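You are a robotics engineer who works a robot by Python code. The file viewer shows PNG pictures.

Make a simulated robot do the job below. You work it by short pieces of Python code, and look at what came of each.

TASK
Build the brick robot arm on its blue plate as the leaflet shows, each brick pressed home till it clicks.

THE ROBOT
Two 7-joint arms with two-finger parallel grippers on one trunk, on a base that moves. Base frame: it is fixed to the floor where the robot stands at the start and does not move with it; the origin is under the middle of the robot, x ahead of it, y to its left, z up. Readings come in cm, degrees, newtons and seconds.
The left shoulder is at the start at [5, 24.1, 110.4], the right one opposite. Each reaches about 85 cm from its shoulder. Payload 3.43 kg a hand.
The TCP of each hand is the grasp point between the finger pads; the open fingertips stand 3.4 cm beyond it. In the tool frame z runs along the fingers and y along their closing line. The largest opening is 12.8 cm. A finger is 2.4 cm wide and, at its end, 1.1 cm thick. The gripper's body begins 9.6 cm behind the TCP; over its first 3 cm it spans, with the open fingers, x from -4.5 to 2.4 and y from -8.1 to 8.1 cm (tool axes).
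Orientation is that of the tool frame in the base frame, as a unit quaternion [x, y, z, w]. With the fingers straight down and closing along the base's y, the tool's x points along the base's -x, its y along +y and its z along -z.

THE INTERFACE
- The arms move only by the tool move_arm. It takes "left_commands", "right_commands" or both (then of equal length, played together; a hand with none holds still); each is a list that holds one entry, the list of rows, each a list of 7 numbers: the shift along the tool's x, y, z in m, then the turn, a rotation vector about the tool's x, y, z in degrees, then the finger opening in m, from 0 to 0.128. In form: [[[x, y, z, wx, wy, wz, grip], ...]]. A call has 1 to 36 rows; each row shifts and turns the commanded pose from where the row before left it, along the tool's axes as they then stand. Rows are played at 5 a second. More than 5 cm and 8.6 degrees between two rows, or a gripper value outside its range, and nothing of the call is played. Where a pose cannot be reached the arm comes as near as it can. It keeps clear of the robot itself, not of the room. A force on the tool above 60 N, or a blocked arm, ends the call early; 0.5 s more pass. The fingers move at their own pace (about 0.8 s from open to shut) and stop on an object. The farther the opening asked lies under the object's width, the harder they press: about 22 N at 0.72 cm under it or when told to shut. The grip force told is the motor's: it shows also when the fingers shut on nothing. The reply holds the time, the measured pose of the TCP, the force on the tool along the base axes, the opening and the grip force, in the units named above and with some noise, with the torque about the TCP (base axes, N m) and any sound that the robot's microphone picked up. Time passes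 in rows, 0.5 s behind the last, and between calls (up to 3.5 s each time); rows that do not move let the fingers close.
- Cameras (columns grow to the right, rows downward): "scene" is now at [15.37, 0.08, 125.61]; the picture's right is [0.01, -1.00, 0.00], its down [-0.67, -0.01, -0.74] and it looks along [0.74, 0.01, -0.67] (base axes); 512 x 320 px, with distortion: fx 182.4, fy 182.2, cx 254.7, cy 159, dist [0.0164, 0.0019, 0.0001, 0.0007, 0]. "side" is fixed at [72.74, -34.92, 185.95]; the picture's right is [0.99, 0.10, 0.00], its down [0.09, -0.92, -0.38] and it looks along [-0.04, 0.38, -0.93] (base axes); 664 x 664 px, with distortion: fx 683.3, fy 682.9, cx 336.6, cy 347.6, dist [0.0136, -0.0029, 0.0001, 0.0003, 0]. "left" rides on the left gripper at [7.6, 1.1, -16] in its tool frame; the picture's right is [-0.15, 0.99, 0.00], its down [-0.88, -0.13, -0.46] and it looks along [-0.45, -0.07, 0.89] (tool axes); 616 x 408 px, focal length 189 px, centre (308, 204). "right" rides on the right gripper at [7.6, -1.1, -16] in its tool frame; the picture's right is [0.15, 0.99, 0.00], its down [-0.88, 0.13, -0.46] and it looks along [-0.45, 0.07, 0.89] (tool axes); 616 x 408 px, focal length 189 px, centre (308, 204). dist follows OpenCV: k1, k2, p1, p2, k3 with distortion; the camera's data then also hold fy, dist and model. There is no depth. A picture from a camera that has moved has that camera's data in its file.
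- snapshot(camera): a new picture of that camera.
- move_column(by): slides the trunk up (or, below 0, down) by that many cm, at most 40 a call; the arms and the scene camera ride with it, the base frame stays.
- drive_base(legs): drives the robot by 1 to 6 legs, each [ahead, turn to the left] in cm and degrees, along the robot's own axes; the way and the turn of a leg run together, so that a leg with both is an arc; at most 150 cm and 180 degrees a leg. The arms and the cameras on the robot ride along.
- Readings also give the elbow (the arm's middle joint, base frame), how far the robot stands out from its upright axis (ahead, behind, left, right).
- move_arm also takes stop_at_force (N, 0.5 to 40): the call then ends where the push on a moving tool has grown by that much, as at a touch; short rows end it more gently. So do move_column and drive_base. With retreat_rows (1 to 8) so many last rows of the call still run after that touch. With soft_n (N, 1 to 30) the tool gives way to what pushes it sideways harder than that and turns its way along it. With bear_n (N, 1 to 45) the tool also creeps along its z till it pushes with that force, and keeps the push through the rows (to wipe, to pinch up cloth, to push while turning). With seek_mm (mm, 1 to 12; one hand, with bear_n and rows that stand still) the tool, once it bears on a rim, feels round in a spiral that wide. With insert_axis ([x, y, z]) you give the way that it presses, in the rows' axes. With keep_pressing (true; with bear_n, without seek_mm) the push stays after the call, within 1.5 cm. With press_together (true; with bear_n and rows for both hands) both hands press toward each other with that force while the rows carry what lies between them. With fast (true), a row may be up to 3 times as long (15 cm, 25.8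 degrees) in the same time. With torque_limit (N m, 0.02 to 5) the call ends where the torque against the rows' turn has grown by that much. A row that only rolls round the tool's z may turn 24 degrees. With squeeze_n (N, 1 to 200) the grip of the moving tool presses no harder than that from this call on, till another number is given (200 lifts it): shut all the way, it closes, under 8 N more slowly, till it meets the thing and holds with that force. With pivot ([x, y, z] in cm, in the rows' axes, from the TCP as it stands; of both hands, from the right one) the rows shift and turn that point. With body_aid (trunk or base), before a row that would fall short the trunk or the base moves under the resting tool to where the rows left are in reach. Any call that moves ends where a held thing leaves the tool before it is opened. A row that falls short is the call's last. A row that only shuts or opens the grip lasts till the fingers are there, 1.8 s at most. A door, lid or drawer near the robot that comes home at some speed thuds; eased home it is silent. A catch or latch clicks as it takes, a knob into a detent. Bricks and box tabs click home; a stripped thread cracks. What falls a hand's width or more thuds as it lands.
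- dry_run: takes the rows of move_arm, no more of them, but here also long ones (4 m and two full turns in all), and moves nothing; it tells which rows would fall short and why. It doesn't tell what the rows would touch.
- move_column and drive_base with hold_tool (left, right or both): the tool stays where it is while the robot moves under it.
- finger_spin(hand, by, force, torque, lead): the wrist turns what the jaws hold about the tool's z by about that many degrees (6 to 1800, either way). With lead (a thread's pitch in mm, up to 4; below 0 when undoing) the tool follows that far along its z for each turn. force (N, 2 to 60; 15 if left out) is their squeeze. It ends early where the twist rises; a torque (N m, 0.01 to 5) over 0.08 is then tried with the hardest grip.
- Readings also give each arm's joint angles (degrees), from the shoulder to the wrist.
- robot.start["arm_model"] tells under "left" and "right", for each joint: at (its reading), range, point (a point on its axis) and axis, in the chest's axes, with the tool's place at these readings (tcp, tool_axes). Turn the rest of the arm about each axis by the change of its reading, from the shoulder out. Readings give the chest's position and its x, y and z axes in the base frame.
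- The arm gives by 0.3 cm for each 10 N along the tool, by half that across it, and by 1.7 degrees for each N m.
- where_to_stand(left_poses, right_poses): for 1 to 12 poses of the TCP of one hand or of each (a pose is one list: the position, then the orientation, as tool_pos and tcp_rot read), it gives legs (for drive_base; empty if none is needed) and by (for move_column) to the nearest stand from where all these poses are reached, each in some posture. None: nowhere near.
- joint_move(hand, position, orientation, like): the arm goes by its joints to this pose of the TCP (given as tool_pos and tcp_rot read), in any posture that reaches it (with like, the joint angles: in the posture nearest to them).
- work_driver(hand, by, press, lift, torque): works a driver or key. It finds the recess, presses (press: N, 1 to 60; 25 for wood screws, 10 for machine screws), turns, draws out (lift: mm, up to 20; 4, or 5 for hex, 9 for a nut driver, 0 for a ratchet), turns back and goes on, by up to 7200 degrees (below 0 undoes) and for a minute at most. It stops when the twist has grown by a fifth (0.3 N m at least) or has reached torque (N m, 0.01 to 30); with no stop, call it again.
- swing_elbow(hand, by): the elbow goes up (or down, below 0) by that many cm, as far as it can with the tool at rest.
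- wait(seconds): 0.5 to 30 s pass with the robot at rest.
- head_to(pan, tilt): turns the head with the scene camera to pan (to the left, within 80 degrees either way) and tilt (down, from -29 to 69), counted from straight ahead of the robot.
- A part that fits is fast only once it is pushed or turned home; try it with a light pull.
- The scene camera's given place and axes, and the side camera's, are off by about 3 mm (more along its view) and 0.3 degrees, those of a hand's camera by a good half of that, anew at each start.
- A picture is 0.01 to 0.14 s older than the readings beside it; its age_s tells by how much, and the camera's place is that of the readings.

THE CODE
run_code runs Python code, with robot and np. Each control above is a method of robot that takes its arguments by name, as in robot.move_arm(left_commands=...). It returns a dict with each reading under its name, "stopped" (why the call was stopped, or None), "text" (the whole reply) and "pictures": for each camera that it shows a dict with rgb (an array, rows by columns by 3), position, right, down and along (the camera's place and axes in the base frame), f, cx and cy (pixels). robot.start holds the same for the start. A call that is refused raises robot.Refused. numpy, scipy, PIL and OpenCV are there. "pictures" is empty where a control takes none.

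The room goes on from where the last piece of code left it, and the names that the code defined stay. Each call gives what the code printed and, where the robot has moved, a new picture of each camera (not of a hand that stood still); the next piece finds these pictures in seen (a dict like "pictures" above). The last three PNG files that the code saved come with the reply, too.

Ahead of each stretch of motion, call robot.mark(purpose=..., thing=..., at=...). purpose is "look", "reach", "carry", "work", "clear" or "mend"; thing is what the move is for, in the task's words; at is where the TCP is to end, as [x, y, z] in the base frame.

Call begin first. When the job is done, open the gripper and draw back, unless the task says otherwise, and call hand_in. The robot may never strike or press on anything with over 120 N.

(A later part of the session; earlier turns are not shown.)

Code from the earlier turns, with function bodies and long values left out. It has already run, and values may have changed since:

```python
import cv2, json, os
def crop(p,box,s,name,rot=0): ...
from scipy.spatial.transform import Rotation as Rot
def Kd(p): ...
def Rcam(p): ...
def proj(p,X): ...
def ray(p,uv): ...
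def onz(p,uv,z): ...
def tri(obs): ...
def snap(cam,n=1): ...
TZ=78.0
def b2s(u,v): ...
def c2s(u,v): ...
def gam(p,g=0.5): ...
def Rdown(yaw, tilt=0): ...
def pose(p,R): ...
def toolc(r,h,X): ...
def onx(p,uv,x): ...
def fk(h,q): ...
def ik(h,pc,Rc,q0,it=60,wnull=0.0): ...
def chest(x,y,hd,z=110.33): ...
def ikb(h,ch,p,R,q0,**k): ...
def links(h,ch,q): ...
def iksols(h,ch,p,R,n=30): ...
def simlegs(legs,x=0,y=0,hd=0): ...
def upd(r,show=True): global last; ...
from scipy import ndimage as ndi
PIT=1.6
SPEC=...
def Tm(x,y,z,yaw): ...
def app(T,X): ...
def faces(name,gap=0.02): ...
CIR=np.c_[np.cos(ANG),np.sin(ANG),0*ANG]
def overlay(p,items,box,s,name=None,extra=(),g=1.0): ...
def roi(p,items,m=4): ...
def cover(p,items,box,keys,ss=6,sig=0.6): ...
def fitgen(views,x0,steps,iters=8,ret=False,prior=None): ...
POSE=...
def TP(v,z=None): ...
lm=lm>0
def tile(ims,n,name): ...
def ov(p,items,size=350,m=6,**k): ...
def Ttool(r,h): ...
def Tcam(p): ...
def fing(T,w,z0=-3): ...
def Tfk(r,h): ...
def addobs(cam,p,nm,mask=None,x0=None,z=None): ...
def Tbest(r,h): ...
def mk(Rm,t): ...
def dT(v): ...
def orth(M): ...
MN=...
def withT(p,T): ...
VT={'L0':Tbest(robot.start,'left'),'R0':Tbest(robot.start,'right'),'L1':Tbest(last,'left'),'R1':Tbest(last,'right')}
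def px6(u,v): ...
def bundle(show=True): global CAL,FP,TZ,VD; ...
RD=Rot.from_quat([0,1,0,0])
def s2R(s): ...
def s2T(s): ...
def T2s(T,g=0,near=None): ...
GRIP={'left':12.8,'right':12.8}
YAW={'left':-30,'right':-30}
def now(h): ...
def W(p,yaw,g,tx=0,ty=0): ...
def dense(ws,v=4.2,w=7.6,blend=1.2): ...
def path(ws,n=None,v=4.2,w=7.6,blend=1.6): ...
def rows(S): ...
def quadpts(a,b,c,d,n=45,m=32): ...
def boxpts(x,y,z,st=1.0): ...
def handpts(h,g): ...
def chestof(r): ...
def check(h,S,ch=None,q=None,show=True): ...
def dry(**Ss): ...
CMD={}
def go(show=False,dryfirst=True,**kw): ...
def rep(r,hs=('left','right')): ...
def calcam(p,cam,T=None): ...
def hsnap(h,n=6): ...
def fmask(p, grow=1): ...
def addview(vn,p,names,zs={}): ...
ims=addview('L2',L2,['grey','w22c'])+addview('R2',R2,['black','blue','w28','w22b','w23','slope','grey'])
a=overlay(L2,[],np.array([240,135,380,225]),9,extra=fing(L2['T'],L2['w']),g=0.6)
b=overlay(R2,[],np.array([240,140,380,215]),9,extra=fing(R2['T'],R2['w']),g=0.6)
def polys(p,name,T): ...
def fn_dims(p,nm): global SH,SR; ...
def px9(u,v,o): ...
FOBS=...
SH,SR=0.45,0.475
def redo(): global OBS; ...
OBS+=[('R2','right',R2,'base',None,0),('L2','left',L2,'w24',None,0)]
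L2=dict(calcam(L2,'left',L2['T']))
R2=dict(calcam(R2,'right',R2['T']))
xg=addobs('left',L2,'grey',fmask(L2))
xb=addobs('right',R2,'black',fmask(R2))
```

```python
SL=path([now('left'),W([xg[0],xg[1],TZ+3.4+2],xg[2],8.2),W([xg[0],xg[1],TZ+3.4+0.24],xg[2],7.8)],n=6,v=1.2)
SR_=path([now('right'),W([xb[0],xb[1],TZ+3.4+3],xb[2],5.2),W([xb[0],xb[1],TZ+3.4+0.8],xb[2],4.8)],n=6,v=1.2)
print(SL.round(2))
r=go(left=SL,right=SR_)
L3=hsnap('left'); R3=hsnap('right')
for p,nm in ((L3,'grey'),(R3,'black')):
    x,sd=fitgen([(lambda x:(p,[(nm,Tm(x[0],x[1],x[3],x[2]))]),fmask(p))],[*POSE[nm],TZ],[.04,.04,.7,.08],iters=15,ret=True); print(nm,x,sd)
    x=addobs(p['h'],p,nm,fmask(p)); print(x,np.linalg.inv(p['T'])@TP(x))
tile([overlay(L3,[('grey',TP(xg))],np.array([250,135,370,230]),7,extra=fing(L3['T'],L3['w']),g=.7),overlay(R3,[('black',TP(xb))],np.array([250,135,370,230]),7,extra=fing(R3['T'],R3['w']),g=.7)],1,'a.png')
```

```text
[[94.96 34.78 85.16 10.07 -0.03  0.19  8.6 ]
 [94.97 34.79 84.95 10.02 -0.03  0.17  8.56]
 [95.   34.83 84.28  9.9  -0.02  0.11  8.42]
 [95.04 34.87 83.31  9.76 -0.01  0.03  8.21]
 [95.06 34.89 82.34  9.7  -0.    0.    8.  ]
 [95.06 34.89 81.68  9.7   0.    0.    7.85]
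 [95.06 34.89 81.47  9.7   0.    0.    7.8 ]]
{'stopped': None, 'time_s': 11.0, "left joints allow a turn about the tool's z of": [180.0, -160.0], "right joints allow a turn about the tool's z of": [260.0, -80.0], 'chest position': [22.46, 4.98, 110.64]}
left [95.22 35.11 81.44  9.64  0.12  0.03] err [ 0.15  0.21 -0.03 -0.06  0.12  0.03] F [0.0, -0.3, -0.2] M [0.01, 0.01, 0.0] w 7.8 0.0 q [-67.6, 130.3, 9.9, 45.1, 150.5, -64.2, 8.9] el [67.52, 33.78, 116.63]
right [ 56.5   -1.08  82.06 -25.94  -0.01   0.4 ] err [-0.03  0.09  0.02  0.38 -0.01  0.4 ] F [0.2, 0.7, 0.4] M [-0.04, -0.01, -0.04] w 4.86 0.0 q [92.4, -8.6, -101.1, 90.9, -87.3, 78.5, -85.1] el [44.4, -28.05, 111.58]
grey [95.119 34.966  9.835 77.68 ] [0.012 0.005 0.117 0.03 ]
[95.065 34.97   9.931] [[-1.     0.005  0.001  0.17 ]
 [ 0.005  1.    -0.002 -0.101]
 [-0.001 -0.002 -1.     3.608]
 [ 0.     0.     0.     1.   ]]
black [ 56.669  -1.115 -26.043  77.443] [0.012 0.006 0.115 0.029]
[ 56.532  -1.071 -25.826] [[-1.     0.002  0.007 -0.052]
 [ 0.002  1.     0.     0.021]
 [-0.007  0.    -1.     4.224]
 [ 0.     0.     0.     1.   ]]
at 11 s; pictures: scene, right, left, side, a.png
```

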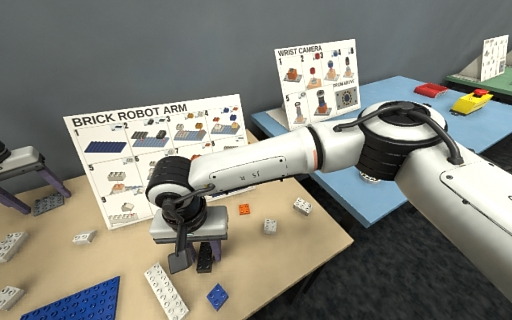

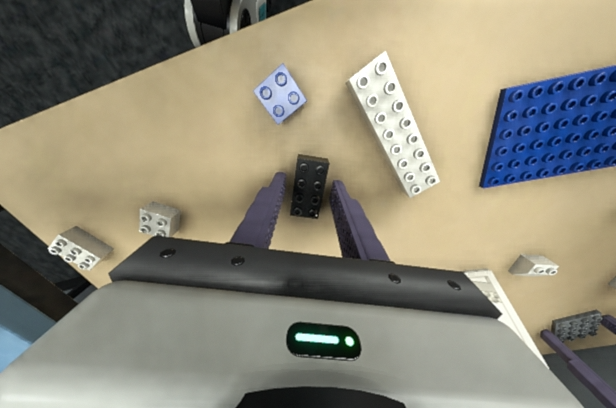

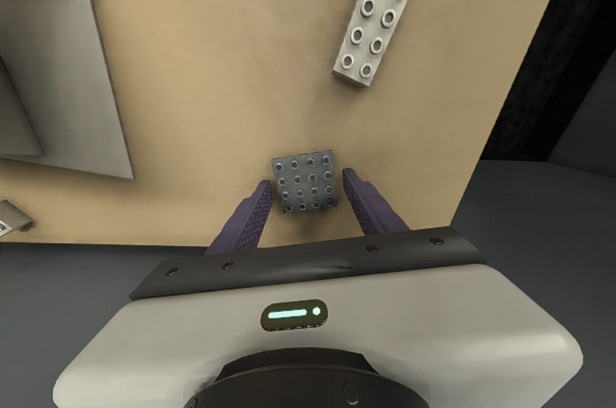

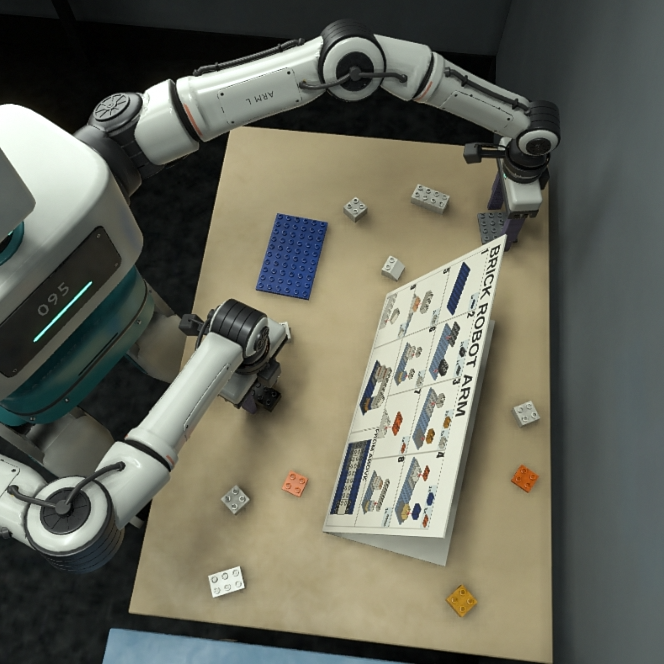

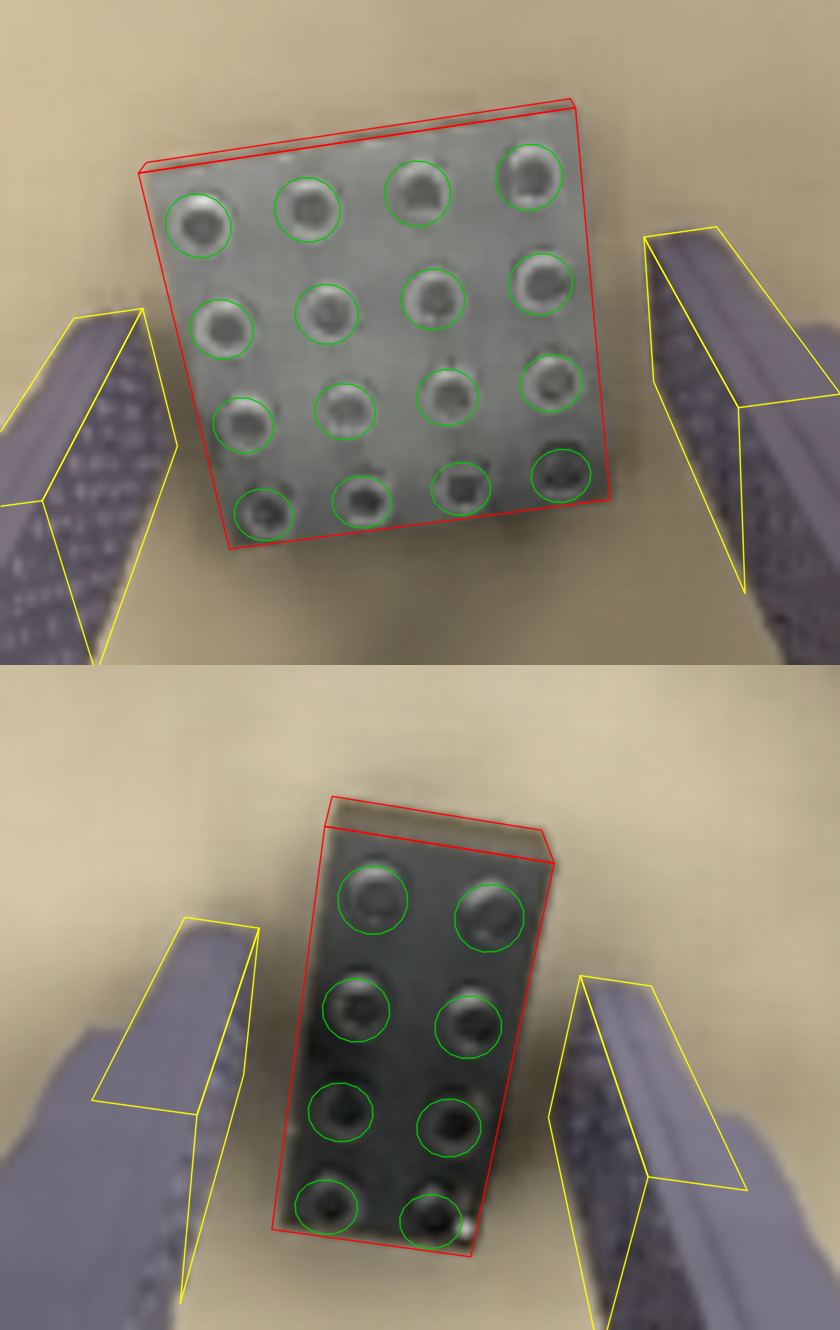

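```python
EST={'left':CMD['left']+np.array([.13,.2,0,-.03,.05,-.05,0]),'right':CMD['right']+np.array([.03,.05,.04,.28,.05,.25,0])}
def go(show=False,dryfirst=True,**kw):
    Ss={h:kw.pop(h) for h in ('left','right') if h in kw}; n=max(len(S) for S in Ss.values())
    Ss={h:np.vstack([S]+[S[-1:]]*(n-len(S))) for h,S in Ss.items()}
    cm={h+'_commands':[rows(S)] for h,S in Ss.items()}
    if dryfirst:
        t=robot.dry_run(**cm)['text']
        if t!='every row is in reach': print('NOT MOVED:',t); return None
    r=upd(robot.move_arm(**cm,**kw),show)
    for h,S in Ss.items():
        GRIP[h]=S[-1,6]; YAW[h]=S[-1,3]; CMD[h]=S[-1].copy()
        if r['stopped'] or kw.get('bear_n') or kw.get('soft_n'): EST[h]=now(h)
        else: EST[h]=T2s(s2T(EST[h])@np.linalg.inv(s2T(S[0]))@s2T(S[-1]),S[-1,6],S[-1,3])
    rep(r,Ss); return r
def gripS(h,g,n=1):
    a=EST[h].copy(); b=a.copy(); b[6]=g; return np.array([a]+[b]*n)
r=go(left=gripS('left',5.4,2),right=gripS('right',2.2,2))
def inhand(p,nm,x0,free=(0,1,2,3),mask=None):
    # x: tool-frame x,y,z of the brick's bottom centre, yaw, tilts
    x0=np.array(x0,float); free=list(free)
    def f(v):
        x=x0.copy(); x[free]=v; return p,[(nm,p['T']@Th(x))]
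    v=fitgen([(f,fmask(p) if mask is None else mask)],x0[free],np.array([.04,.04,.08,.7,1,1])[free],iters=12); x=x0.copy(); x[free]=v; return x
def Th(x): return mk((RD*Rot.from_euler('z',x[3],degrees=True)*Rot.from_rotvec(np.radians([x[4],x[5],0]))).as_matrix(),x[:3])
L4=hsnap('left'); R4=hsnap('right')
HG=inhand(L4,'grey',[0.17,0,3.62,0,0,0],(0,1,3)); HB=inhand(R4,'black',[0,0,4.22,0,0,0],(0,1,3)); print(HG,HB)
tile([ov(L4,[('grey',L4['T']@Th(HG))],600,m=12),ov(R4,[('black',R4['T']@Th(HB))],600,m=12)],2,'a.png')
```

```text
{'stopped': None, 'time_s': 12.0, 'left_mean force': [0.16, 0.15, -0.05], 'right_mean force': [0.11, -0.04, 0.05], "left joints allow a turn about the tool's z of": [180.0, -160.0], "right joints allow a turn about the tool's z of": [260.0, -80.0], 'chest position': [22.46, 4.98, 110.64]}
left [95.22 35.11 81.44  9.64  0.12  0.03] err [ 0.03  0.01 -0.03 -0.03  0.07  0.08] F [0.6, -0.4, 0.0] M [0.0, 0.01, 0.02] w 6.31 18.8 q [-67.6, 130.3, 9.9, 45.1, 150.5, -64.2, 8.9] el [67.52, 33.78, 116.63]
right [ 56.5   -1.08  82.06 -25.94  -0.01   0.4 ] err [-0.06  0.03 -0.02  0.1  -0.06  0.15] F [0.0, 0.2, -0.1] M [0.01, 0.01, 0.03] w 3.07 20.2 q [92.4, -8.6, -101.1, 90.9, -87.3, 78.5, -85.1] el [44.3, -27.82, 111.51]
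[ 0.17  -0.02   3.62   0.103  0.     0.   ] [-0.049 -0.011  4.22  -0.053  0.     0.   ]
at 12 s; pictures: scene, right, left, side, a.png
```

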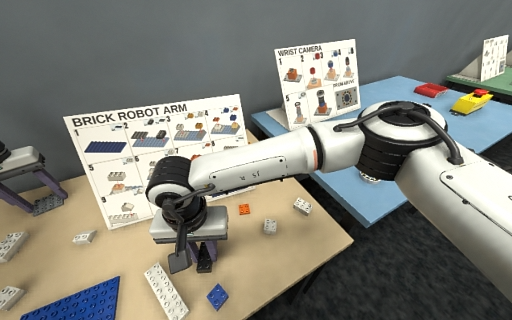

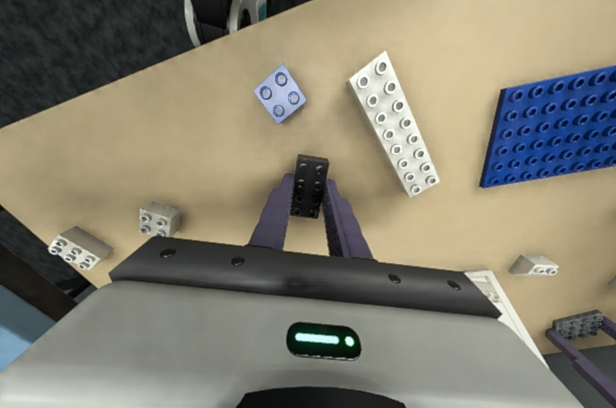

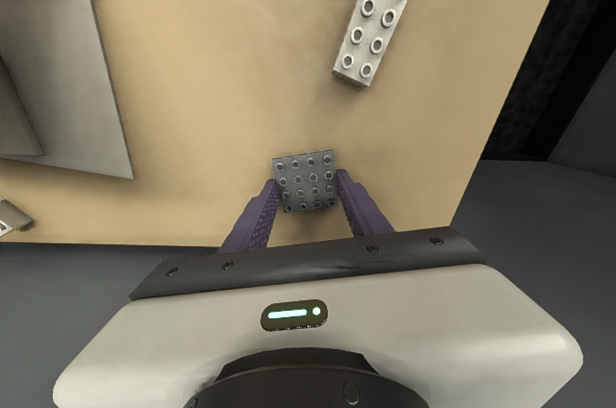

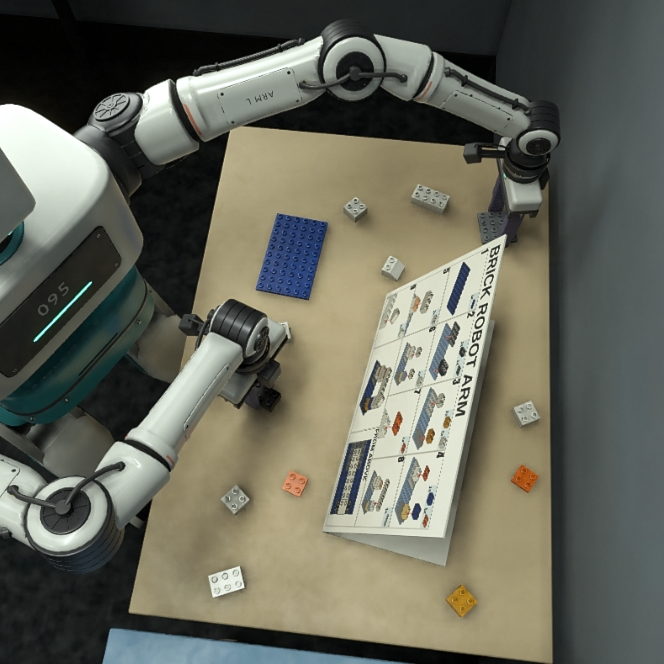

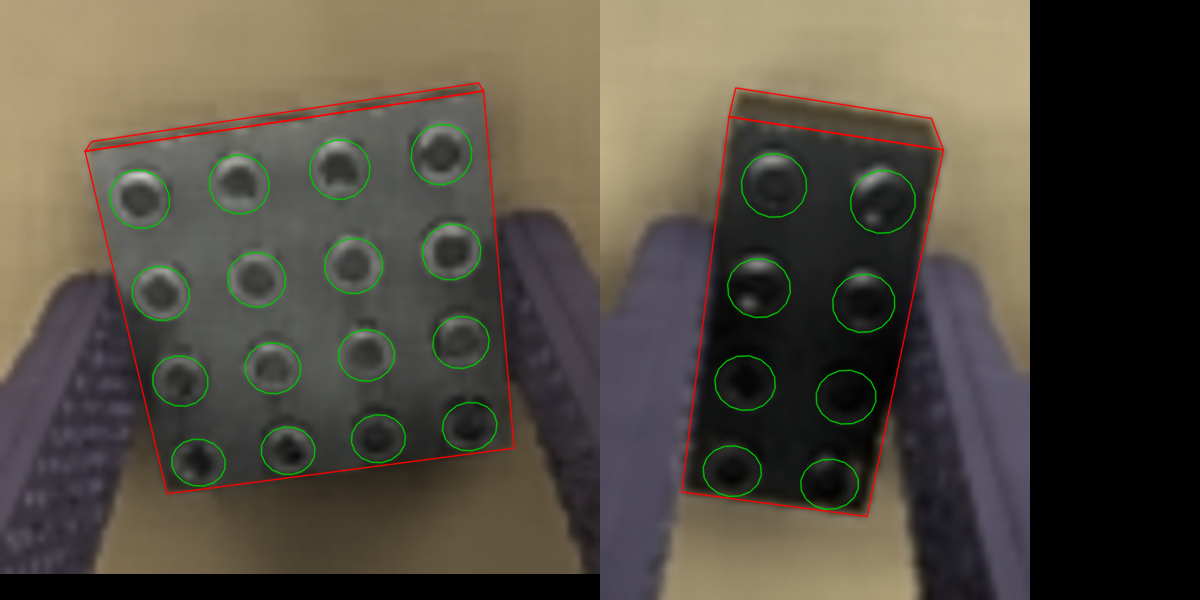

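```python
def studpos(col,row,z,B=None):
    B=POSE['base'] if B is None else B
    return app(Tm(B[0],B[1],z,B[2]),[(col-4.5)*PIT,(row-2.5)*PIT,0])
print(studpos(1.5,2.5,TZ),studpos(8.5,2.5,TZ))
eL=EST['left']; eR=EST['right']
SL=path([eL,W([eL[0]-1,eL[1],87.5],eL[3],5.4),W([68,38,88],-6,5.4)],v=3.5)
SR_=path([eR,W([eR[0],eR[1],88],eR[3],2.2),W([57.3,10,88],-8,2.2)],n=len(SL)-1,v=3.5)
check('left',SL); check('right',SR_)
robot.mark(purpose='carry',thing='grey 4x4 plate and black 2x4 brick',at=[57.9,19.0,82.7])
r=go(left=SL,right=SR_)
```

```text
[59.088 30.176 77.832] [57.884 19.041 77.832]
left rows 12 clear leaflet,wall,table,forearm [11.5  6.8  0.2 13.4] ik err 0.29 margin 1 q [  2. 144. -51. 123. 138. -36.   4.] elbow [ 49.  40. 135.]
right rows 12 clear leaflet,wall,table,forearm [13.9 44.7  0.8 22.6] ik err 3.21 margin 1 q [101. -22. -97.  79. -78.  78. -97.] elbow [ 45. -21. 116.]
NOT MOVED: right hand would fall short: row 8, 9, 10, 11, 12 (row 8: the arm would meet the robot's body; short by 0.9 cm and 1.0 degrees; no clear posture reaches the last pose from here; it does with the tool turned by [15.0, -2.0, 0.0] degrees about the base axes; with body_aid the robot looks for a place from which the rows are in reach)
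at 12 s; pictures: scene, side
```

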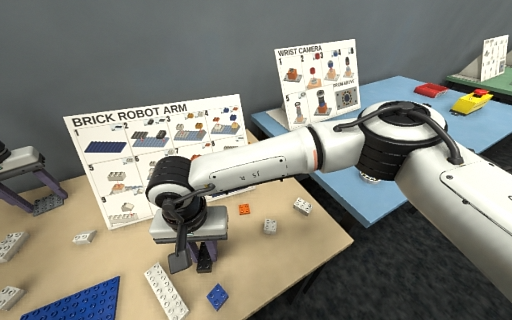

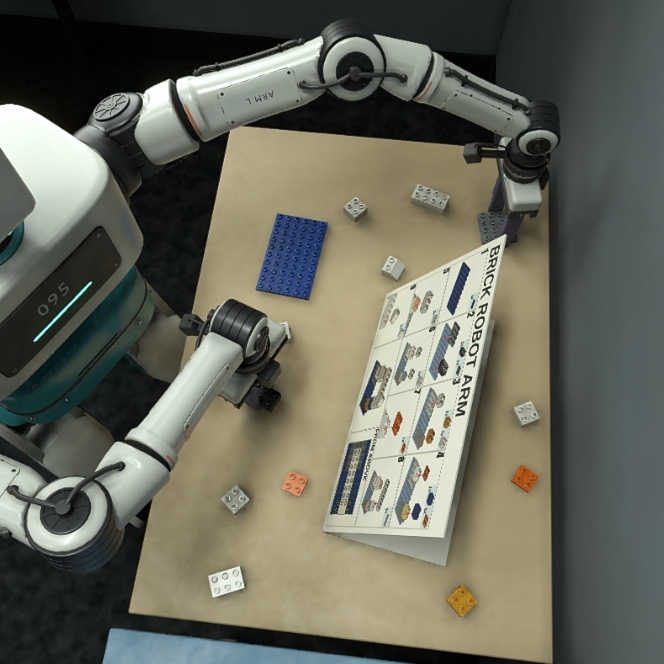

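```python
SL=path([eL,W([eL[0]-1,eL[1],87.5],eL[3],5.4),W([72,37,88],-6,5.4)],v=3.5)
SR_=path([eR,W([eR[0],eR[1],86],eR[3],2.2),W([59.5,-3.5,88],-36,2.2)],n=len(SL)-1,v=2.5)
qL=check('left',SL); qR=check('right',SR_)
for hd in (-20,-10,0,8,16):
    qL=check('left',SL[-1:],chest(22.45,4.95,hd,110.6),qL)
q=check('left',path([SL[-1],W([59.1,30.2,82],-6.2,5.4)]),chest(22.45,4.95,16,110.6),qL)
q=check('left',path([W([59.1,30.2,82],-6.2,5.4),W([69,35.7,82],-41,5.4)]),chest(22.45,4.95,16,110.6),q)
r=go(left=SL,right=SR_)
```

```text
left rows 11 clear leaflet,wall,table,forearm [11.4  6.8  0.2 13.4] ik err 0.29 margin 1 q [ -4. 141. -43. 116. 140. -40.   5.] elbow [ 52.  40. 134.]
right rows 11 clear leaflet,wall,table,forearm [12.3 41.5  0.8 22.6] ik err 0.02 margin 14 q [ 98.  -6. -96.  86. -82.  84. -82.] elbow [ 44. -29. 115.]
left rows 0 clear leaflet,wall,table,forearm [14.7 30.1  6.8 23.3] ik err 0.00 margin 6 q [-18. 141. -21. 110. 139. -43.  10.] elbow [ 51.  42. 132.]
left rows 0 clear leaflet,wall,table,forearm [14.7 30.1  6.8 23.3] ik err 0.00 margin 1 q [-32. 146.  -2. 102. 141. -47.  11.] elbow [ 50.  42. 131.]
left rows 0 clear leaflet,wall,table,forearm [14.7 30.1  6.8 23.3] ik err 0.01 margin 1 q [-47. 146.  22.  92. 131. -56.  17.] elbow [ 48.  46. 127.]
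left rows 0 clear leaflet,wall,table,forearm [14.7 30.1  6.8 23.3] ik err 0.00 margin 1 q [-64. 146.  50.  82. 116. -70.  22.] elbow [ 46.  49. 121.]
left rows 0 clear leaflet,wall,table,forearm [14.7 30.1  6.8 29. ] ik err 4.32 margin 1 q [-65. 146.  55.  88. 112. -63.  22.] elbow [ 40.  52. 121.]
left rows 6 clear leaflet,wall,table,forearm [14.  30.1  0.8 27.6] ik err 4.32 margin 1 q [-65. 146.  51. 113. 101. -57.  46.] elbow [ 40.  52. 121.]
left rows 7 clear leaflet,wall,table,forearm [15.  31.7  0.8 27.5] ik err 4.53 margin 1 q [-65. 146.  47.  96. 109. -52.  -8.] elbow [ 40.  52. 121.]
{'stopped': None, 'time_s': 14.7, "left joints allow a turn about the tool's z of": [200.0, -170.0], "right joints allow a turn about the tool's z of": [260.0, -90.0], 'chest position': [22.51, 4.95, 110.32]}
left [71.99 36.95 87.97 -6.04 -0.34 -0.12] err [-0.01 -0.05 -0.03 -0.04 -0.34 -0.12] F [-0.3, 0.1, -0.1] M [-0.03, -0.01, 0.01] w 6.31 19.5 q [10.7, 130.5, -43.3, 116.1, 120.8, -51.7, 19.4] el [49.29, 45.28, 129.59]
right [ 59.43  -3.46  88.01 -35.78  -0.19  -0.29] err [-0.07  0.04  0.01  0.22 -0.19 -0.29] F [0.6, -0.1, 0.1] M [-0.02, 0.02, 0.0] w 3.07 20.2 q [98.0, -6.2, -95.5, 87.0, -82.0, 84.0, -81.8] el [43.57, -28.91, 114.08]
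at 15 s; pictures: scene, right, left, side
```

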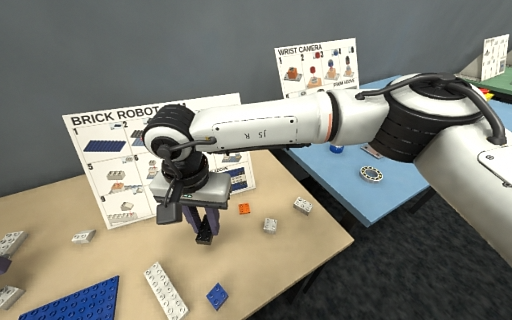

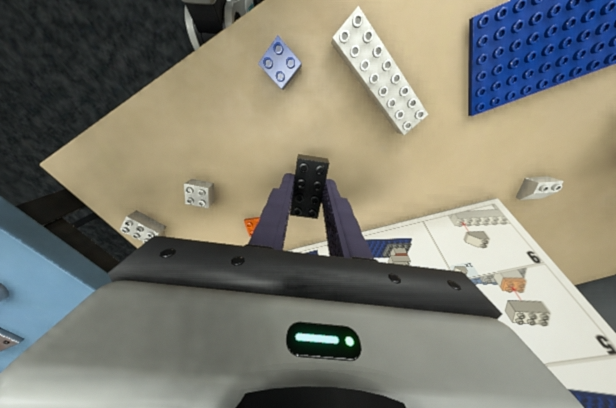

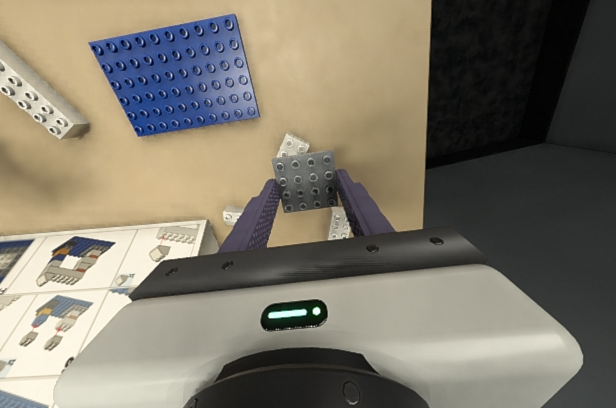

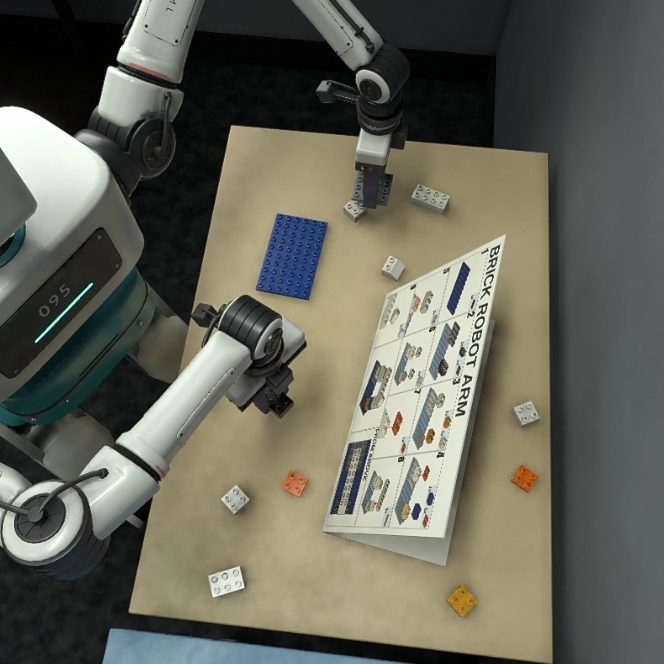

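```python
L5=hsnap('left',10); R5=hsnap('right',10)
print(inhand(L5,'grey',HG,(0,1,3)),inhand(R5,'black',HB,(0,1,3)))
def jsim(h,ch,q0,q1,n=21):
    c,Rc=ch; P=[];tl=[]
    for t in np.linspace(0,1,n):
        p,R,_,_=fk(h,np.array(q0)*(1-t)+np.array(q1)*t); P.append(Rc@p+c); tl.append(np.degrees(np.arccos(np.clip(-(Rc@R)[2,2],-1,1))))
    P=np.array(P); return np.linalg.norm(np.diff(P,axis=0),axis=1).sum().round(1),P.min(0).round(0),P.max(0).round(0),round(max(tl))
q0=np.array(last['left_joint angles'])
for hd,tgt in ((-30,[66,36,89]),(-15,[66,36,89]),(0,[64,36,89])):
    ch=chest(22.45,4.95,hd,110.3); qs=q0
    for h_ in np.linspace(-30,hd,6): qs,e=ikb('left',chest(22.45,4.95,h_,110.3),[72,37,88],Rdown(-6),qs)
    print(hd,qs.round())
    sols=[s for s in iksols('left',ch,tgt,Rdown(-6),80) if s[1][1]<90]
    sols.sort(key=lambda s:np.linalg.norm(s[1]-qs))
    for m,q,el in sols[:5]: print('  ',round(m),q.round(),el.round(),jsim('left',ch,qs,q))
crop(L5,(0,215,225,400),6,'a.png',180); crop(R5,(330,190,616,408),4.8,'b.png',180)
```

```text
[ 0.202 -0.021  3.62   0.105  0.     0.   ] [-0.017 -0.027  4.22  -0.592  0.     0.   ]
-30 [ 11. 130. -43. 116. 121. -52.  19.]
   1 [ -50.   60.   70.  129.   84. -114.   35.] [ 44.  52. 101.] (np.float64(33.4), array([66., 21., 85.]), array([72., 37., 89.]), 12)
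   2 [ -51.   60.   70.  129.   84. -113.   35.] [ 44.  53. 101.] (np.float64(33.6), array([66., 21., 85.]), array([72., 37., 89.]), 12)
   4 [ -54.   60.   72.  129.   85. -111.   35.] [ 44.  53. 102.] (np.float64(34.1), array([66., 21., 85.]), array([72., 37., 89.]), 13)
   4 [ -56.   61.   73.  129.   86. -111.   35.] [ 43.  53. 102.] (np.float64(34.4), array([66., 20., 85.]), array([72., 37., 89.]), 13)
   1 [ -65.   62.   79.  129.   88. -106.   35.] [ 43.  54. 104.] (np.float64(36.1), array([66., 20., 84.]), array([72., 37., 89.]), 15)
-15 [-23. 126.   1. 106. 119. -59.  25.]
   1 [  13.   70.    4.  120.   81. -114.   39.] [ 45.  54. 101.] (np.float64(8.5), array([66., 36., 88.]), array([72., 38., 89.]), 4)
   20 [ 52.  89. -47. 120.  92. -95.  40.] [ 44.  56. 110.] (np.float64(14.4), array([65., 36., 88.]), array([72., 42., 89.]), 3)
   20 [ 54.  89. -49. 120.  92. -95.  40.] [ 44.  56. 110.] (np.float64(14.7), array([65., 36., 88.]), array([72., 42., 89.]), 3)
   20 [ 55.  89. -50. 120.  92. -95.  40.] [ 44.  56. 110.] (np.float64(14.9), array([65., 36., 88.]), array([72., 42., 89.]), 4)
   21 [ 62.  89. -57. 120.  92. -94.  40.] [ 44.  56. 110.] (np.float64(16.1), array([65., 36., 88.]), array([72., 43., 89.]), 4)
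0 [-48. 143.  27.  92. 126. -60.  20.]
   1 [  54.   56.  -40.  112.   78. -114.   39.] [ 43.  54. 101.] (np.float64(49.2), array([57., 36., 86.]), array([72., 55., 93.]), 9)
   3 [  56.   57.  -43.  112.   79. -112.   39.] [ 43.  54. 101.] (np.float64(49.3), array([57., 36., 86.]), array([72., 55., 93.]), 9)
   2 [ 136.   54. -145.  112.  109.  -68.   36.] [ 42.  53. 123.] (np.float64(66.1), array([58., 32., 82.]), array([72., 59., 94.]), 31)
   13 [  72.   63.  -64.  112.  -94.  102. -139.] [ 42.  56. 106.] (np.float64(83.1), array([62., 29., 88.]), array([ 84.,  55., 111.]), 84)
   14 [  74.   64.  -66.  112.  -93.  101. -139.] [ 42.  56. 107.] (np.float64(83.3), array([62., 29., 88.]), array([ 83.,  56., 111.]), 83)
at 15 s; pictures: a.png, b.png
```

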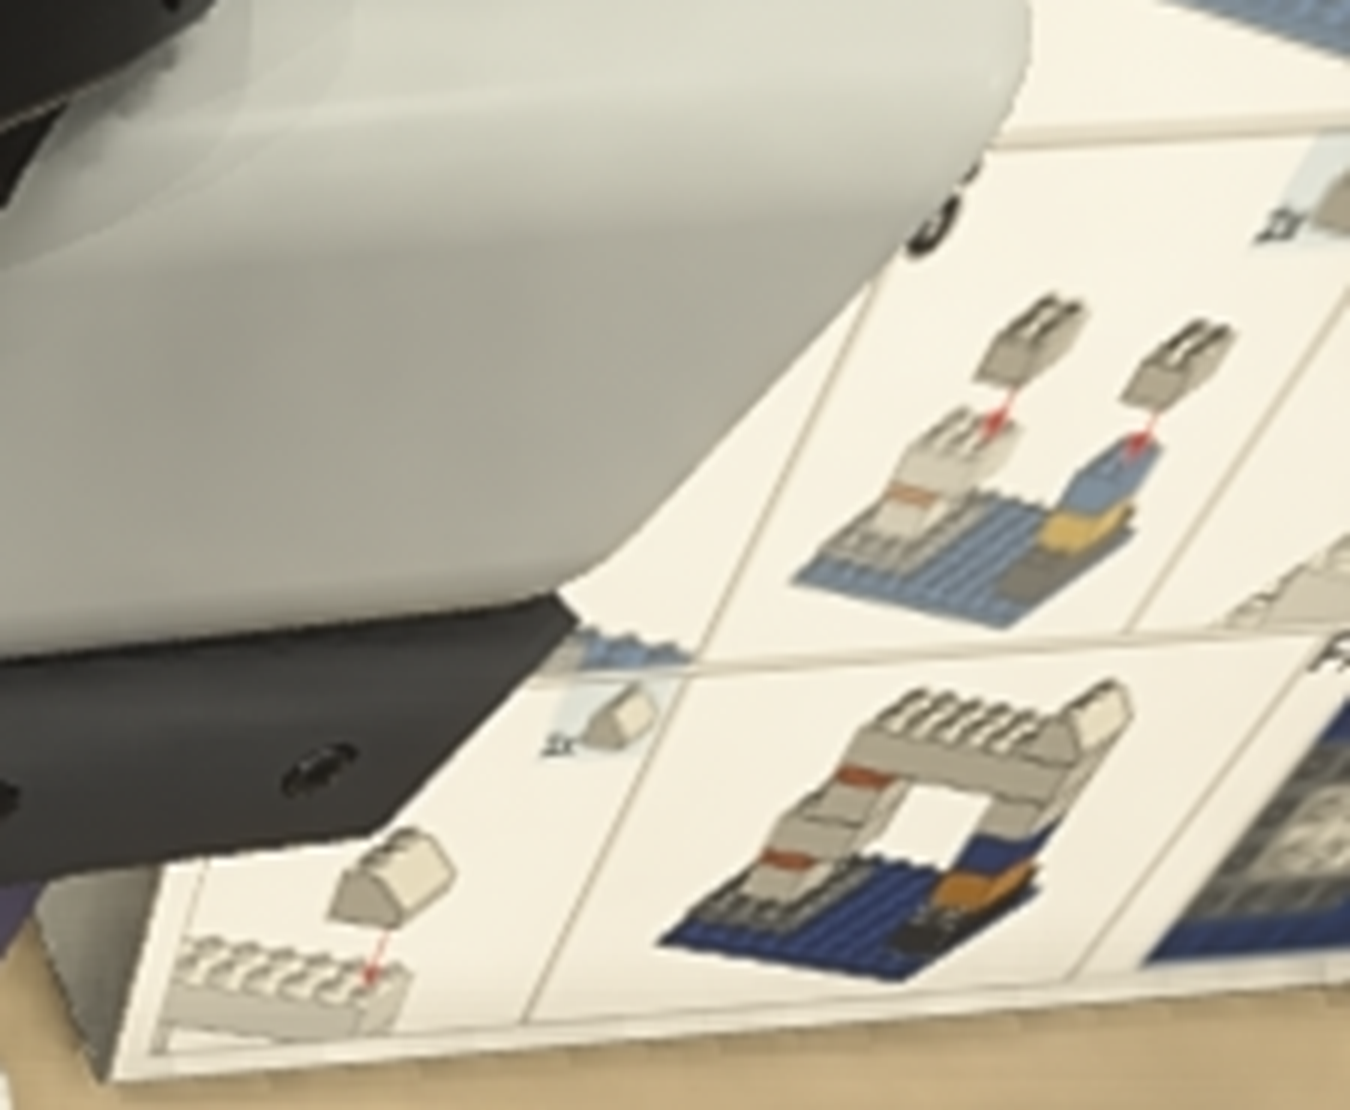

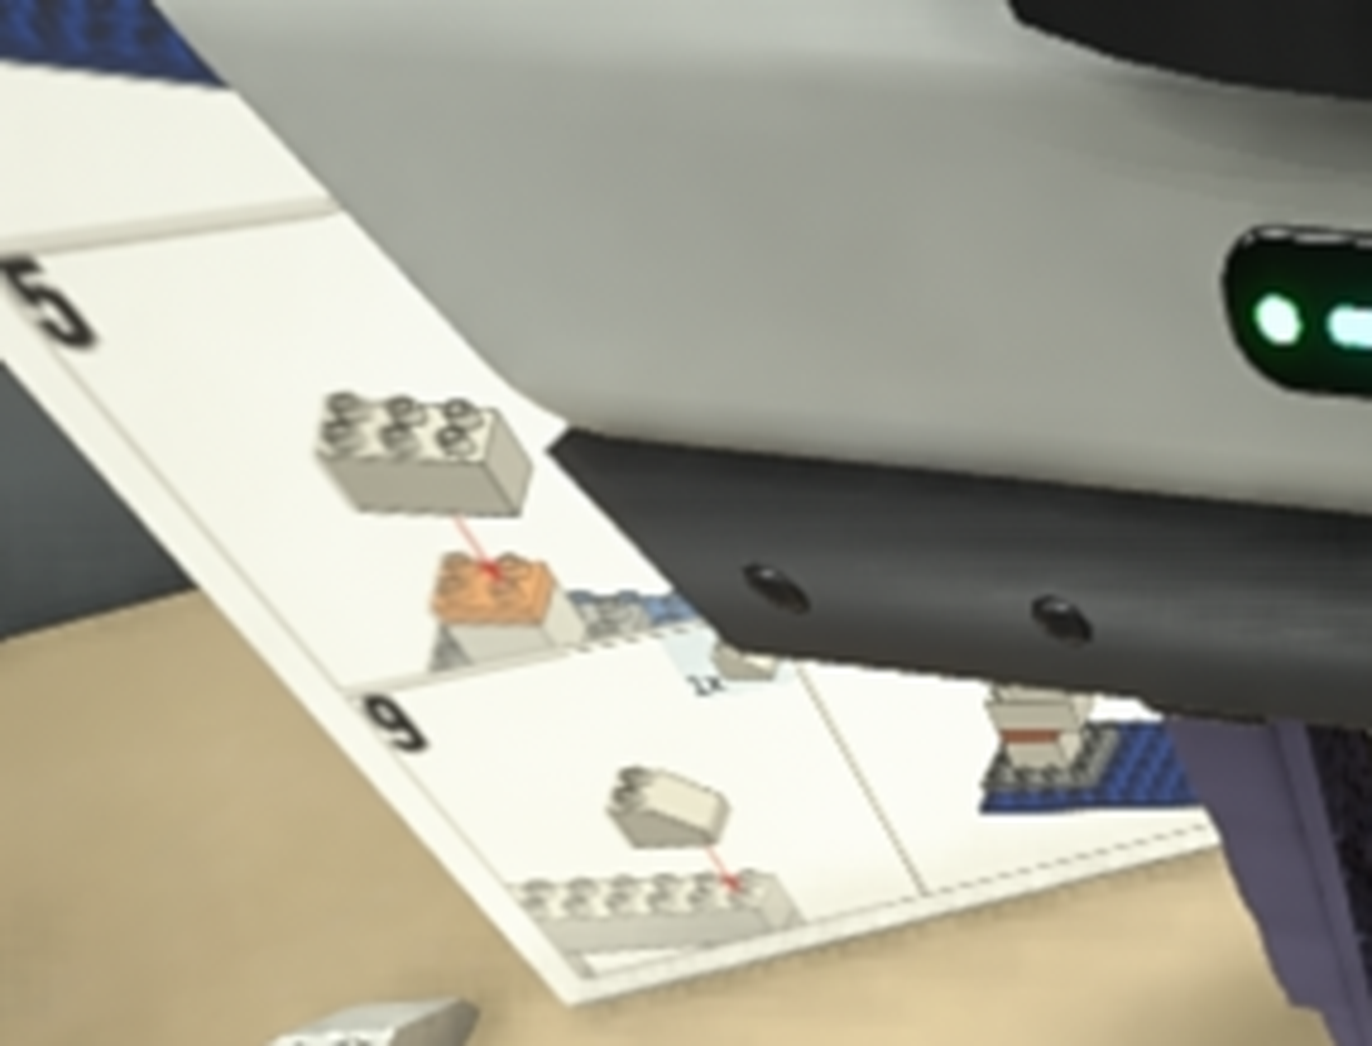

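```python
ch=chestof(last); res=[]
for tgt in ([68,27,89],[66,29,89],[64,27,89],[70,29,89],[67,31,89]):
    sols=[s for s in iksols('left',ch,tgt,Rdown(-6),100) if s[1][1]<84 and s[1][5]<0 and s[0]>4]
    for m,q,el in sols: res.append((jsim('left',ch,q0,q),tgt,m,q,el))
res.sort(key=lambda a:a[0][0])
for a in res[:10]:
    q=a[3]; e_=0
    for h_ in np.linspace(-30,16,24): q,e=ikb('left',chest(22.45,4.95,h_,110.3),a[1],Rdown(-6),q); e_=max(e,e_)
    print(a[0],a[1],round(a[2]),a[3].round(),a[4].round(),'->',q.round(),round(e_,2))
```

```text
(np.float64(21.6), array([69., 23., 86.]), array([72., 37., 89.]), 9) [70, 29, 89] 4 [ -27.   72.   42.  125.   84. -111.   48.] [ 52.  50. 102.] -> [-65. 146.  61.  98. 108. -62.  35.] 5.64
(np.float64(22.4), array([69., 23., 86.]), array([72., 37., 89.]), 9) [70, 29, 89] 7 [ -33.   74.   47.  125.   86. -108.   48.] [ 52.  51. 103.] -> [-65. 146.  61.  98. 108. -62.  35.] 5.64
(np.float64(22.9), array([69., 22., 85.]), array([72., 37., 89.]), 9) [70, 29, 89] 8 [ -36.   74.   49.  125.   86. -107.   48.] [ 51.  51. 104.] -> [-65. 146.  61.  98. 108. -62.  35.] 5.64
(np.float64(23.3), array([67., 22., 85.]), array([72., 37., 89.]), 10) [68, 27, 89] 10 [ -38.   76.   50.  130.   88. -105.   54.] [ 52.  51. 105.] -> [-65. 146.  63. 102. 107. -63.  39.] 5.45
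(np.float64(23.4), array([67., 21., 85.]), array([72., 37., 89.]), 10) [68, 27, 89] 10 [ -39.   76.   50.  130.   88. -105.   54.] [ 52.  51. 105.] -> [-65. 146.  63. 102. 107. -63.  39.] 5.45
(np.float64(23.5), array([67., 21., 85.]), array([72., 37., 89.]), 10) [68, 27, 89] 10 [ -39.   76.   51.  130.   88. -105.   54.] [ 52.  51. 105.] -> [-65. 146.  63. 102. 107. -63.  39.] 5.45
(np.float64(23.7), array([67., 21., 85.]), array([72., 37., 89.]), 10) [68, 27, 89] 10 [ -40.   76.   51.  130.   89. -105.   54.] [ 52.  51. 105.] -> [-65. 146.  63. 102. 107. -63.  39.] 5.45
(np.float64(25.2), array([67., 21., 85.]), array([72., 37., 89.]), 11) [68, 27, 89] 13 [ -49.   78.   58.  130.   90. -102.   54.] [ 52.  51. 106.] -> [-65. 146.  63. 102. 107. -63.  39.] 5.45
(np.float64(26.0), array([67., 20., 85.]), array([72., 37., 89.]), 11) [68, 27, 89] 13 [ -53.   78.   62.  130.   90. -101.   54.] [ 52.  51. 107.] -> [-65. 146.  63. 102. 107. -63.  39.] 5.45
(np.float64(28.5), array([67., 21., 85.]), array([72., 37., 89.]), 12) [67, 31, 89] 6 [ -48.   68.   62.  130.   87. -109.   46.] [ 48.  52. 103.] -> [-65. 146.  61.  99. 108. -67.  35.] 3.27
at 15 s; pictures: none, as the robot has not moved
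```

```python
for hd in (-16,-12,-8,-4):
    ch=chest(22.45,4.95,hd,110.3); qs=q0
    for h_ in np.linspace(-30,hd,8): qs,e=ikb('left',chest(22.45,4.95,h_,110.3),[72,37,88],Rdown(-6),qs)
    res=[(jsim('left',ch,qs,q),m,q,el) for m,q,el in iksols('left',ch,[59.3,30.2,88],Rdown(-6.2),100) if q[1]<85 and q[5]<0 and m>4]
    res.sort(key=lambda a:a[0][0]); print(hd,qs.round())
    for a in res[:3]:
        q=a[2]; q2,e=ikb('left',ch,[59.3,30.2,82],Rdown(-6.2),q)
        print('  ',a[0],round(a[1]),q.round(),a[3].round(),'->',q2.round(),round(e,2))
```

```text
-16 [-20. 126.  -2. 107. 119. -58.  25.]
   (np.float64(15.4), array([59., 30., 87.]), array([72., 37., 88.]), 9) 5 [   5.   73.    6.  138.   86. -110.   57.] [ 45.  55. 102.] -> [  -6.   69.    4.  137.   73. -104.   53.] 0.0
-12 [-30. 129.   7. 104. 121. -58.  24.]
   (np.float64(21.3), array([59., 30., 87.]), array([72., 40., 88.]), 8) 9 [  37.   77.  -30.  135.   88. -103.   58.] [ 45.  56. 105.] -> [ 28.  78. -35. 134.  78. -93.  56.] 0.02
   (np.float64(21.9), array([59., 30., 87.]), array([72., 41., 89.]), 7) 9 [  43.   79.  -37.  135.   89. -100.   58.] [ 44.  56. 106.] -> [ 35.  79. -42. 134.  79. -91.  56.] 0.01
   (np.float64(22.6), array([59., 30., 87.]), array([72., 41., 89.]), 7) 9 [ 49.  80. -44. 135.  90. -99.  58.] [ 44.  56. 107.] -> [ 42.  80. -49. 134.  80. -90.  57.] 0.01
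-8 [-37. 133.  15. 100. 123. -58.  23.]
   (np.float64(29.2), array([58., 30., 86.]), array([72., 44., 89.]), 9) 7 [  45.   68.  -36.  132.   85. -108.   57.] [ 45.  55. 103.] -> [ 36.  69. -41. 131.  76. -99.  55.] 0.01
   (np.float64(29.6), array([58., 30., 86.]), array([72., 44., 89.]), 9) 9 [  48.   70.  -41.  132.   86. -106.   57.] [ 45.  55. 104.] -> [ 40.  71. -45. 131.  77. -97.  55.] 0.01
   (np.float64(32.3), array([58., 30., 86.]), array([72., 46., 90.]), 10) 12 [ 69.  75. -65. 132.  90. -98.  57.] [ 44.  56. 108.] -> [ 62.  75. -70. 131.  80. -89.  57.] 0.01
-4 [-43. 138.  21.  96. 125. -59.  21.]
   (np.float64(39.0), array([57., 30., 85.]), array([72., 48., 90.]), 11) 6 [  53.   62.  -44.  128.   84. -109.   56.] [ 44.  54. 102.] -> [  45.   63.  -48.  127.   75. -101.   54.] 0.01
   (np.float64(39.5), array([57., 30., 85.]), array([72., 49., 91.]), 11) 9 [  57.   64.  -50.  128.   85. -106.   56.] [ 44.  55. 103.] -> [ 50.  65. -54. 127.  76. -98.  54.] 0.01
   (np.float64(40.4), array([57., 30., 85.]), array([72., 49., 91.]), 11) 13 [  65.   66.  -59.  128.   87. -102.   57.] [ 44.  55. 105.] -> [ 58.  67. -63. 127.  78. -95.  55.] 0.0
at 15 s; pictures: none, as the robot has not moved
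```

```python
robot.mark(purpose='carry',thing='grey 4x4 plate',at=[59.1,30.2,82.2])
r=upd(robot.drive_base(legs=[[0,19]],hold_tool='left')); CMD={}
for h in ('left','right'): EST[h]=now(h); YAW[h]=EST[h][3]
rep(r)
ch=chestof(last); qs=np.array(last['left_joint angles'])
res=[(jsim('left',ch,qs,q),m,q,el) for m,q,el in iksols('left',ch,[59.3,30.2,88],Rdown(-6.2),150) if q[1]<85 and q[5]<0 and m>4]
res.sort(key=lambda a:a[0][0])
for a in res[:8]: print('  ',a[0],round(a[1]),a[2].round(),a[3].round())
```

```text
time_s: 18.2
left_tool_pos: [72.02, 36.91, 87.89]
left_tcp_rot: [0.05, 0.999, 0.0, 0.001]
left_wrist_force: [-0.3, -0.5, 0.8]
left_moment: [-0.02, -0.01, 0.01]
left_width: 6.31
left_gripper_force: 19.7
left_joint angles: [-31.5, 131.3, 8.0, 103.0, 122.4, -57.0, 23.4]
left_elbow: [48.62, 47.8, 126.97]
right_tool_pos: [60.15, 9.04, 88.11]
right_tcp_rot: [0.148, 0.989, 0.001, 0.0]
right_wrist_force: [-0.5, -0.3, -0.1]
right_moment: [-0.01, 0.01, 0.0]
right_width: 3.07
right_gripper_force: 20.1
right_joint angles: [97.8, -6.3, -95.4, 86.6, -81.8, 84.2, -82.0]
right_elbow: [53.54, -20.04, 114.19]
trunk travel left (down, up): [-27.5, 12.6]
robot x, y, heading: [22.33, 4.79, -11.0]
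stands out: [47.2, 28.0, 54.2, 29.7]
chest position: [22.5, 4.96, 110.36]
chest axes: [[0.9814, -0.1918, 0.0], [0.1918, 0.9814, 0.0], [0.0, 0.0, 1.0]]
head pan, tilt: [0.6, 41.8]
{'stopped': None, 'time_s': 18.2, 'chest position': [22.5, 4.96, 110.36]}
left [72.1  36.97 87.93 -5.72 -0.06 -0.12] err  F [-0.3, -0.5, 0.8] M [-0.02, -0.01, 0.01] w 6.31 19.7 q [-31.5, 131.3, 8.0, 103.0, 122.4, -57.0, 23.4] el [48.62, 47.8, 126.97]
right [ 60.16   9.04  88.03 -16.98  -0.09   0.04] err  F [-0.5, -0.3, -0.1] M [-0.01, 0.01, 0.0] w 3.07 20.1 q [97.8, -6.3, -95.4, 86.6, -81.8, 84.2, -82.0] el [53.54, -20.04, 114.19]
   (np.float64(22.6), array([59., 30., 86.]), array([72., 40., 88.]), 9) 6 [  32.   71.  -22.  134.   85. -109.   57.] [ 45.  55. 102.]
   (np.float64(23.1), array([59., 30., 87.]), array([72., 41., 89.]), 8) 10 [  38.   74.  -30.  134.   87. -105.   58.] [ 45.  55. 104.]
   (np.float64(23.3), array([59., 30., 87.]), array([72., 41., 89.]), 8) 10 [  39.   75.  -32.  134.   87. -104.   58.] [ 45.  55. 104.]
   (np.float64(24.3), array([59., 30., 87.]), array([72., 42., 89.]), 8) 10 [  48.   78.  -42.  134.   89. -101.   58.] [ 45.  56. 106.]
   (np.float64(25.1), array([59., 30., 87.]), array([72., 42., 89.]), 8) 10 [ 55.  79. -49. 134.  89. -99.  58.] [ 44.  56. 107.]
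   (np.float64(25.9), array([59., 30., 86.]), array([72., 43., 89.]), 8) 10 [ 60.  80. -55. 134.  90. -97.  58.] [ 44.  56. 108.]
   (np.float64(26.5), array([59., 30., 86.]), array([72., 43., 89.]), 8) 10 [ 64.  80. -60. 134.  90. -96.  58.] [ 44.  56. 108.]
   (np.float64(28.7), array([59., 30., 86.]), array([72., 44., 90.]), 10) 10 [ 80.  81. -77. 134.  91. -94.  58.] [ 44.  56. 110.]
at 18 s; pictures: scene, right, side
```

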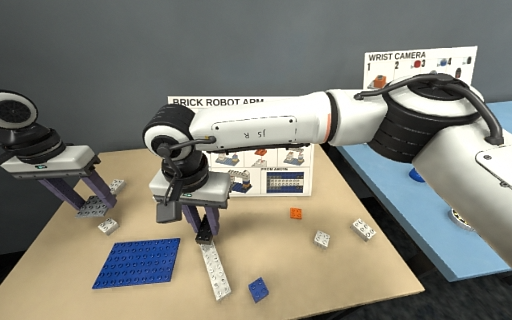

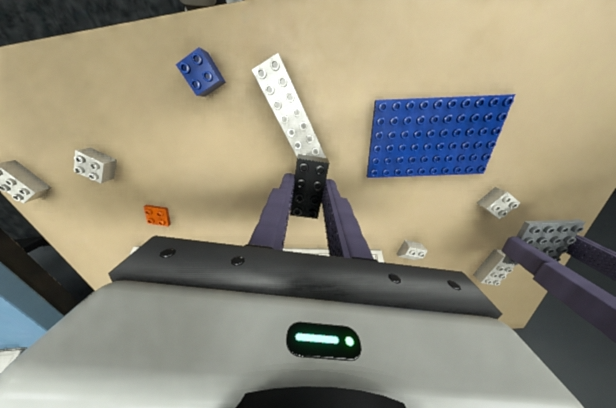

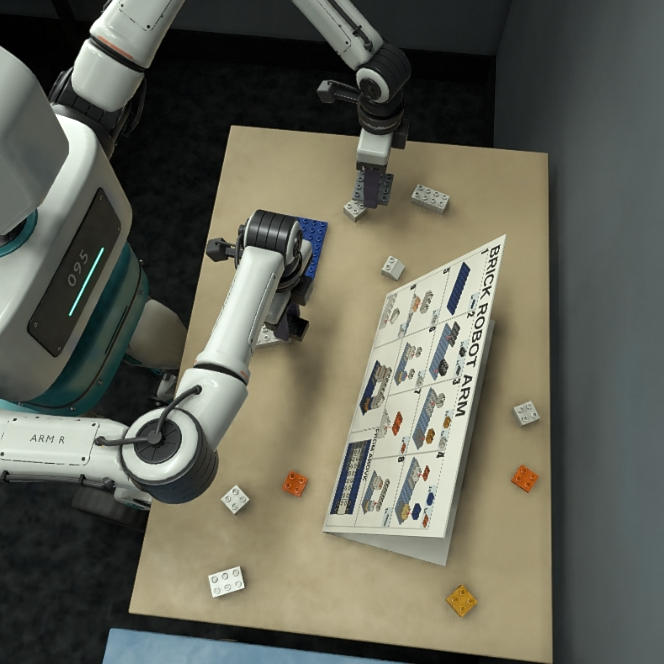

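```python
tg=studpos(1.5,2.5,TZ); yaw=POSE['base'][2]+90
pL=np.array([tg[0]+0.2,tg[1],87.6])
r=upd(robot.joint_move(hand='left',position=[float(v) for v in pL],orientation=[float(v) for v in Rdown(yaw).as_quat()],like=[48,78,-42,134,89,-101,58]),False)
YAW['left']=yaw; CMD['left']=W(pL,yaw,5.4); EST['left']=CMD['left'].copy(); rep(r,['left'])
def itemmask(p,items,grow=2):
    m=np.ones(p['rgb'].shape[:2],np.uint8)
    for nm,T in items:
        uv=np.vstack([u for n,u in polys(p,nm,T)]); cv2.fillConvexPoly(m,cv2.convexHull(np.round(uv).astype(np.int32)),0)
    return ndi.binary_erosion(m>0,iterations=grow,border_value=1)
L6=hsnap('left',8)
HG=inhand(L6,'grey',HG,(0,1,3)); print(HG)
xB=addobs('left',L6,'base',fmask(L6)&itemmask(L6,[('grey',L6['T']@Th(HG))])); print(xB,POSE['base'])
ov(L6,[('base',TP(xB)),('grey',L6['T']@Th(HG))],1200,name='a.png');
```

```text
{'stopped': None, 'time_s': 21.2, 'chest position': [22.5, 4.91, 110.3]}
left [59.26 30.13 87.63 -6.23 -0.12  0.13] err [-0.03 -0.05  0.03 -0.06 -0.12  0.13] F [-0.3, 0.6, 0.0] M [-0.02, 0.04, 0.0] w 6.31 19.5 q [46.6, 77.2, -41.0, 134.2, 88.1, -100.8, 57.7] el [44.83, 55.71, 105.55]
[ 0.225 -0.012  3.62   0.139  0.     0.   ]
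[ 58.659  25.383 -96.164] [np.float64(58.572356582634484), np.float64(25.403827357801372), -96.17057809645185]
at 21 s; pictures: scene, left, side, a.png
```

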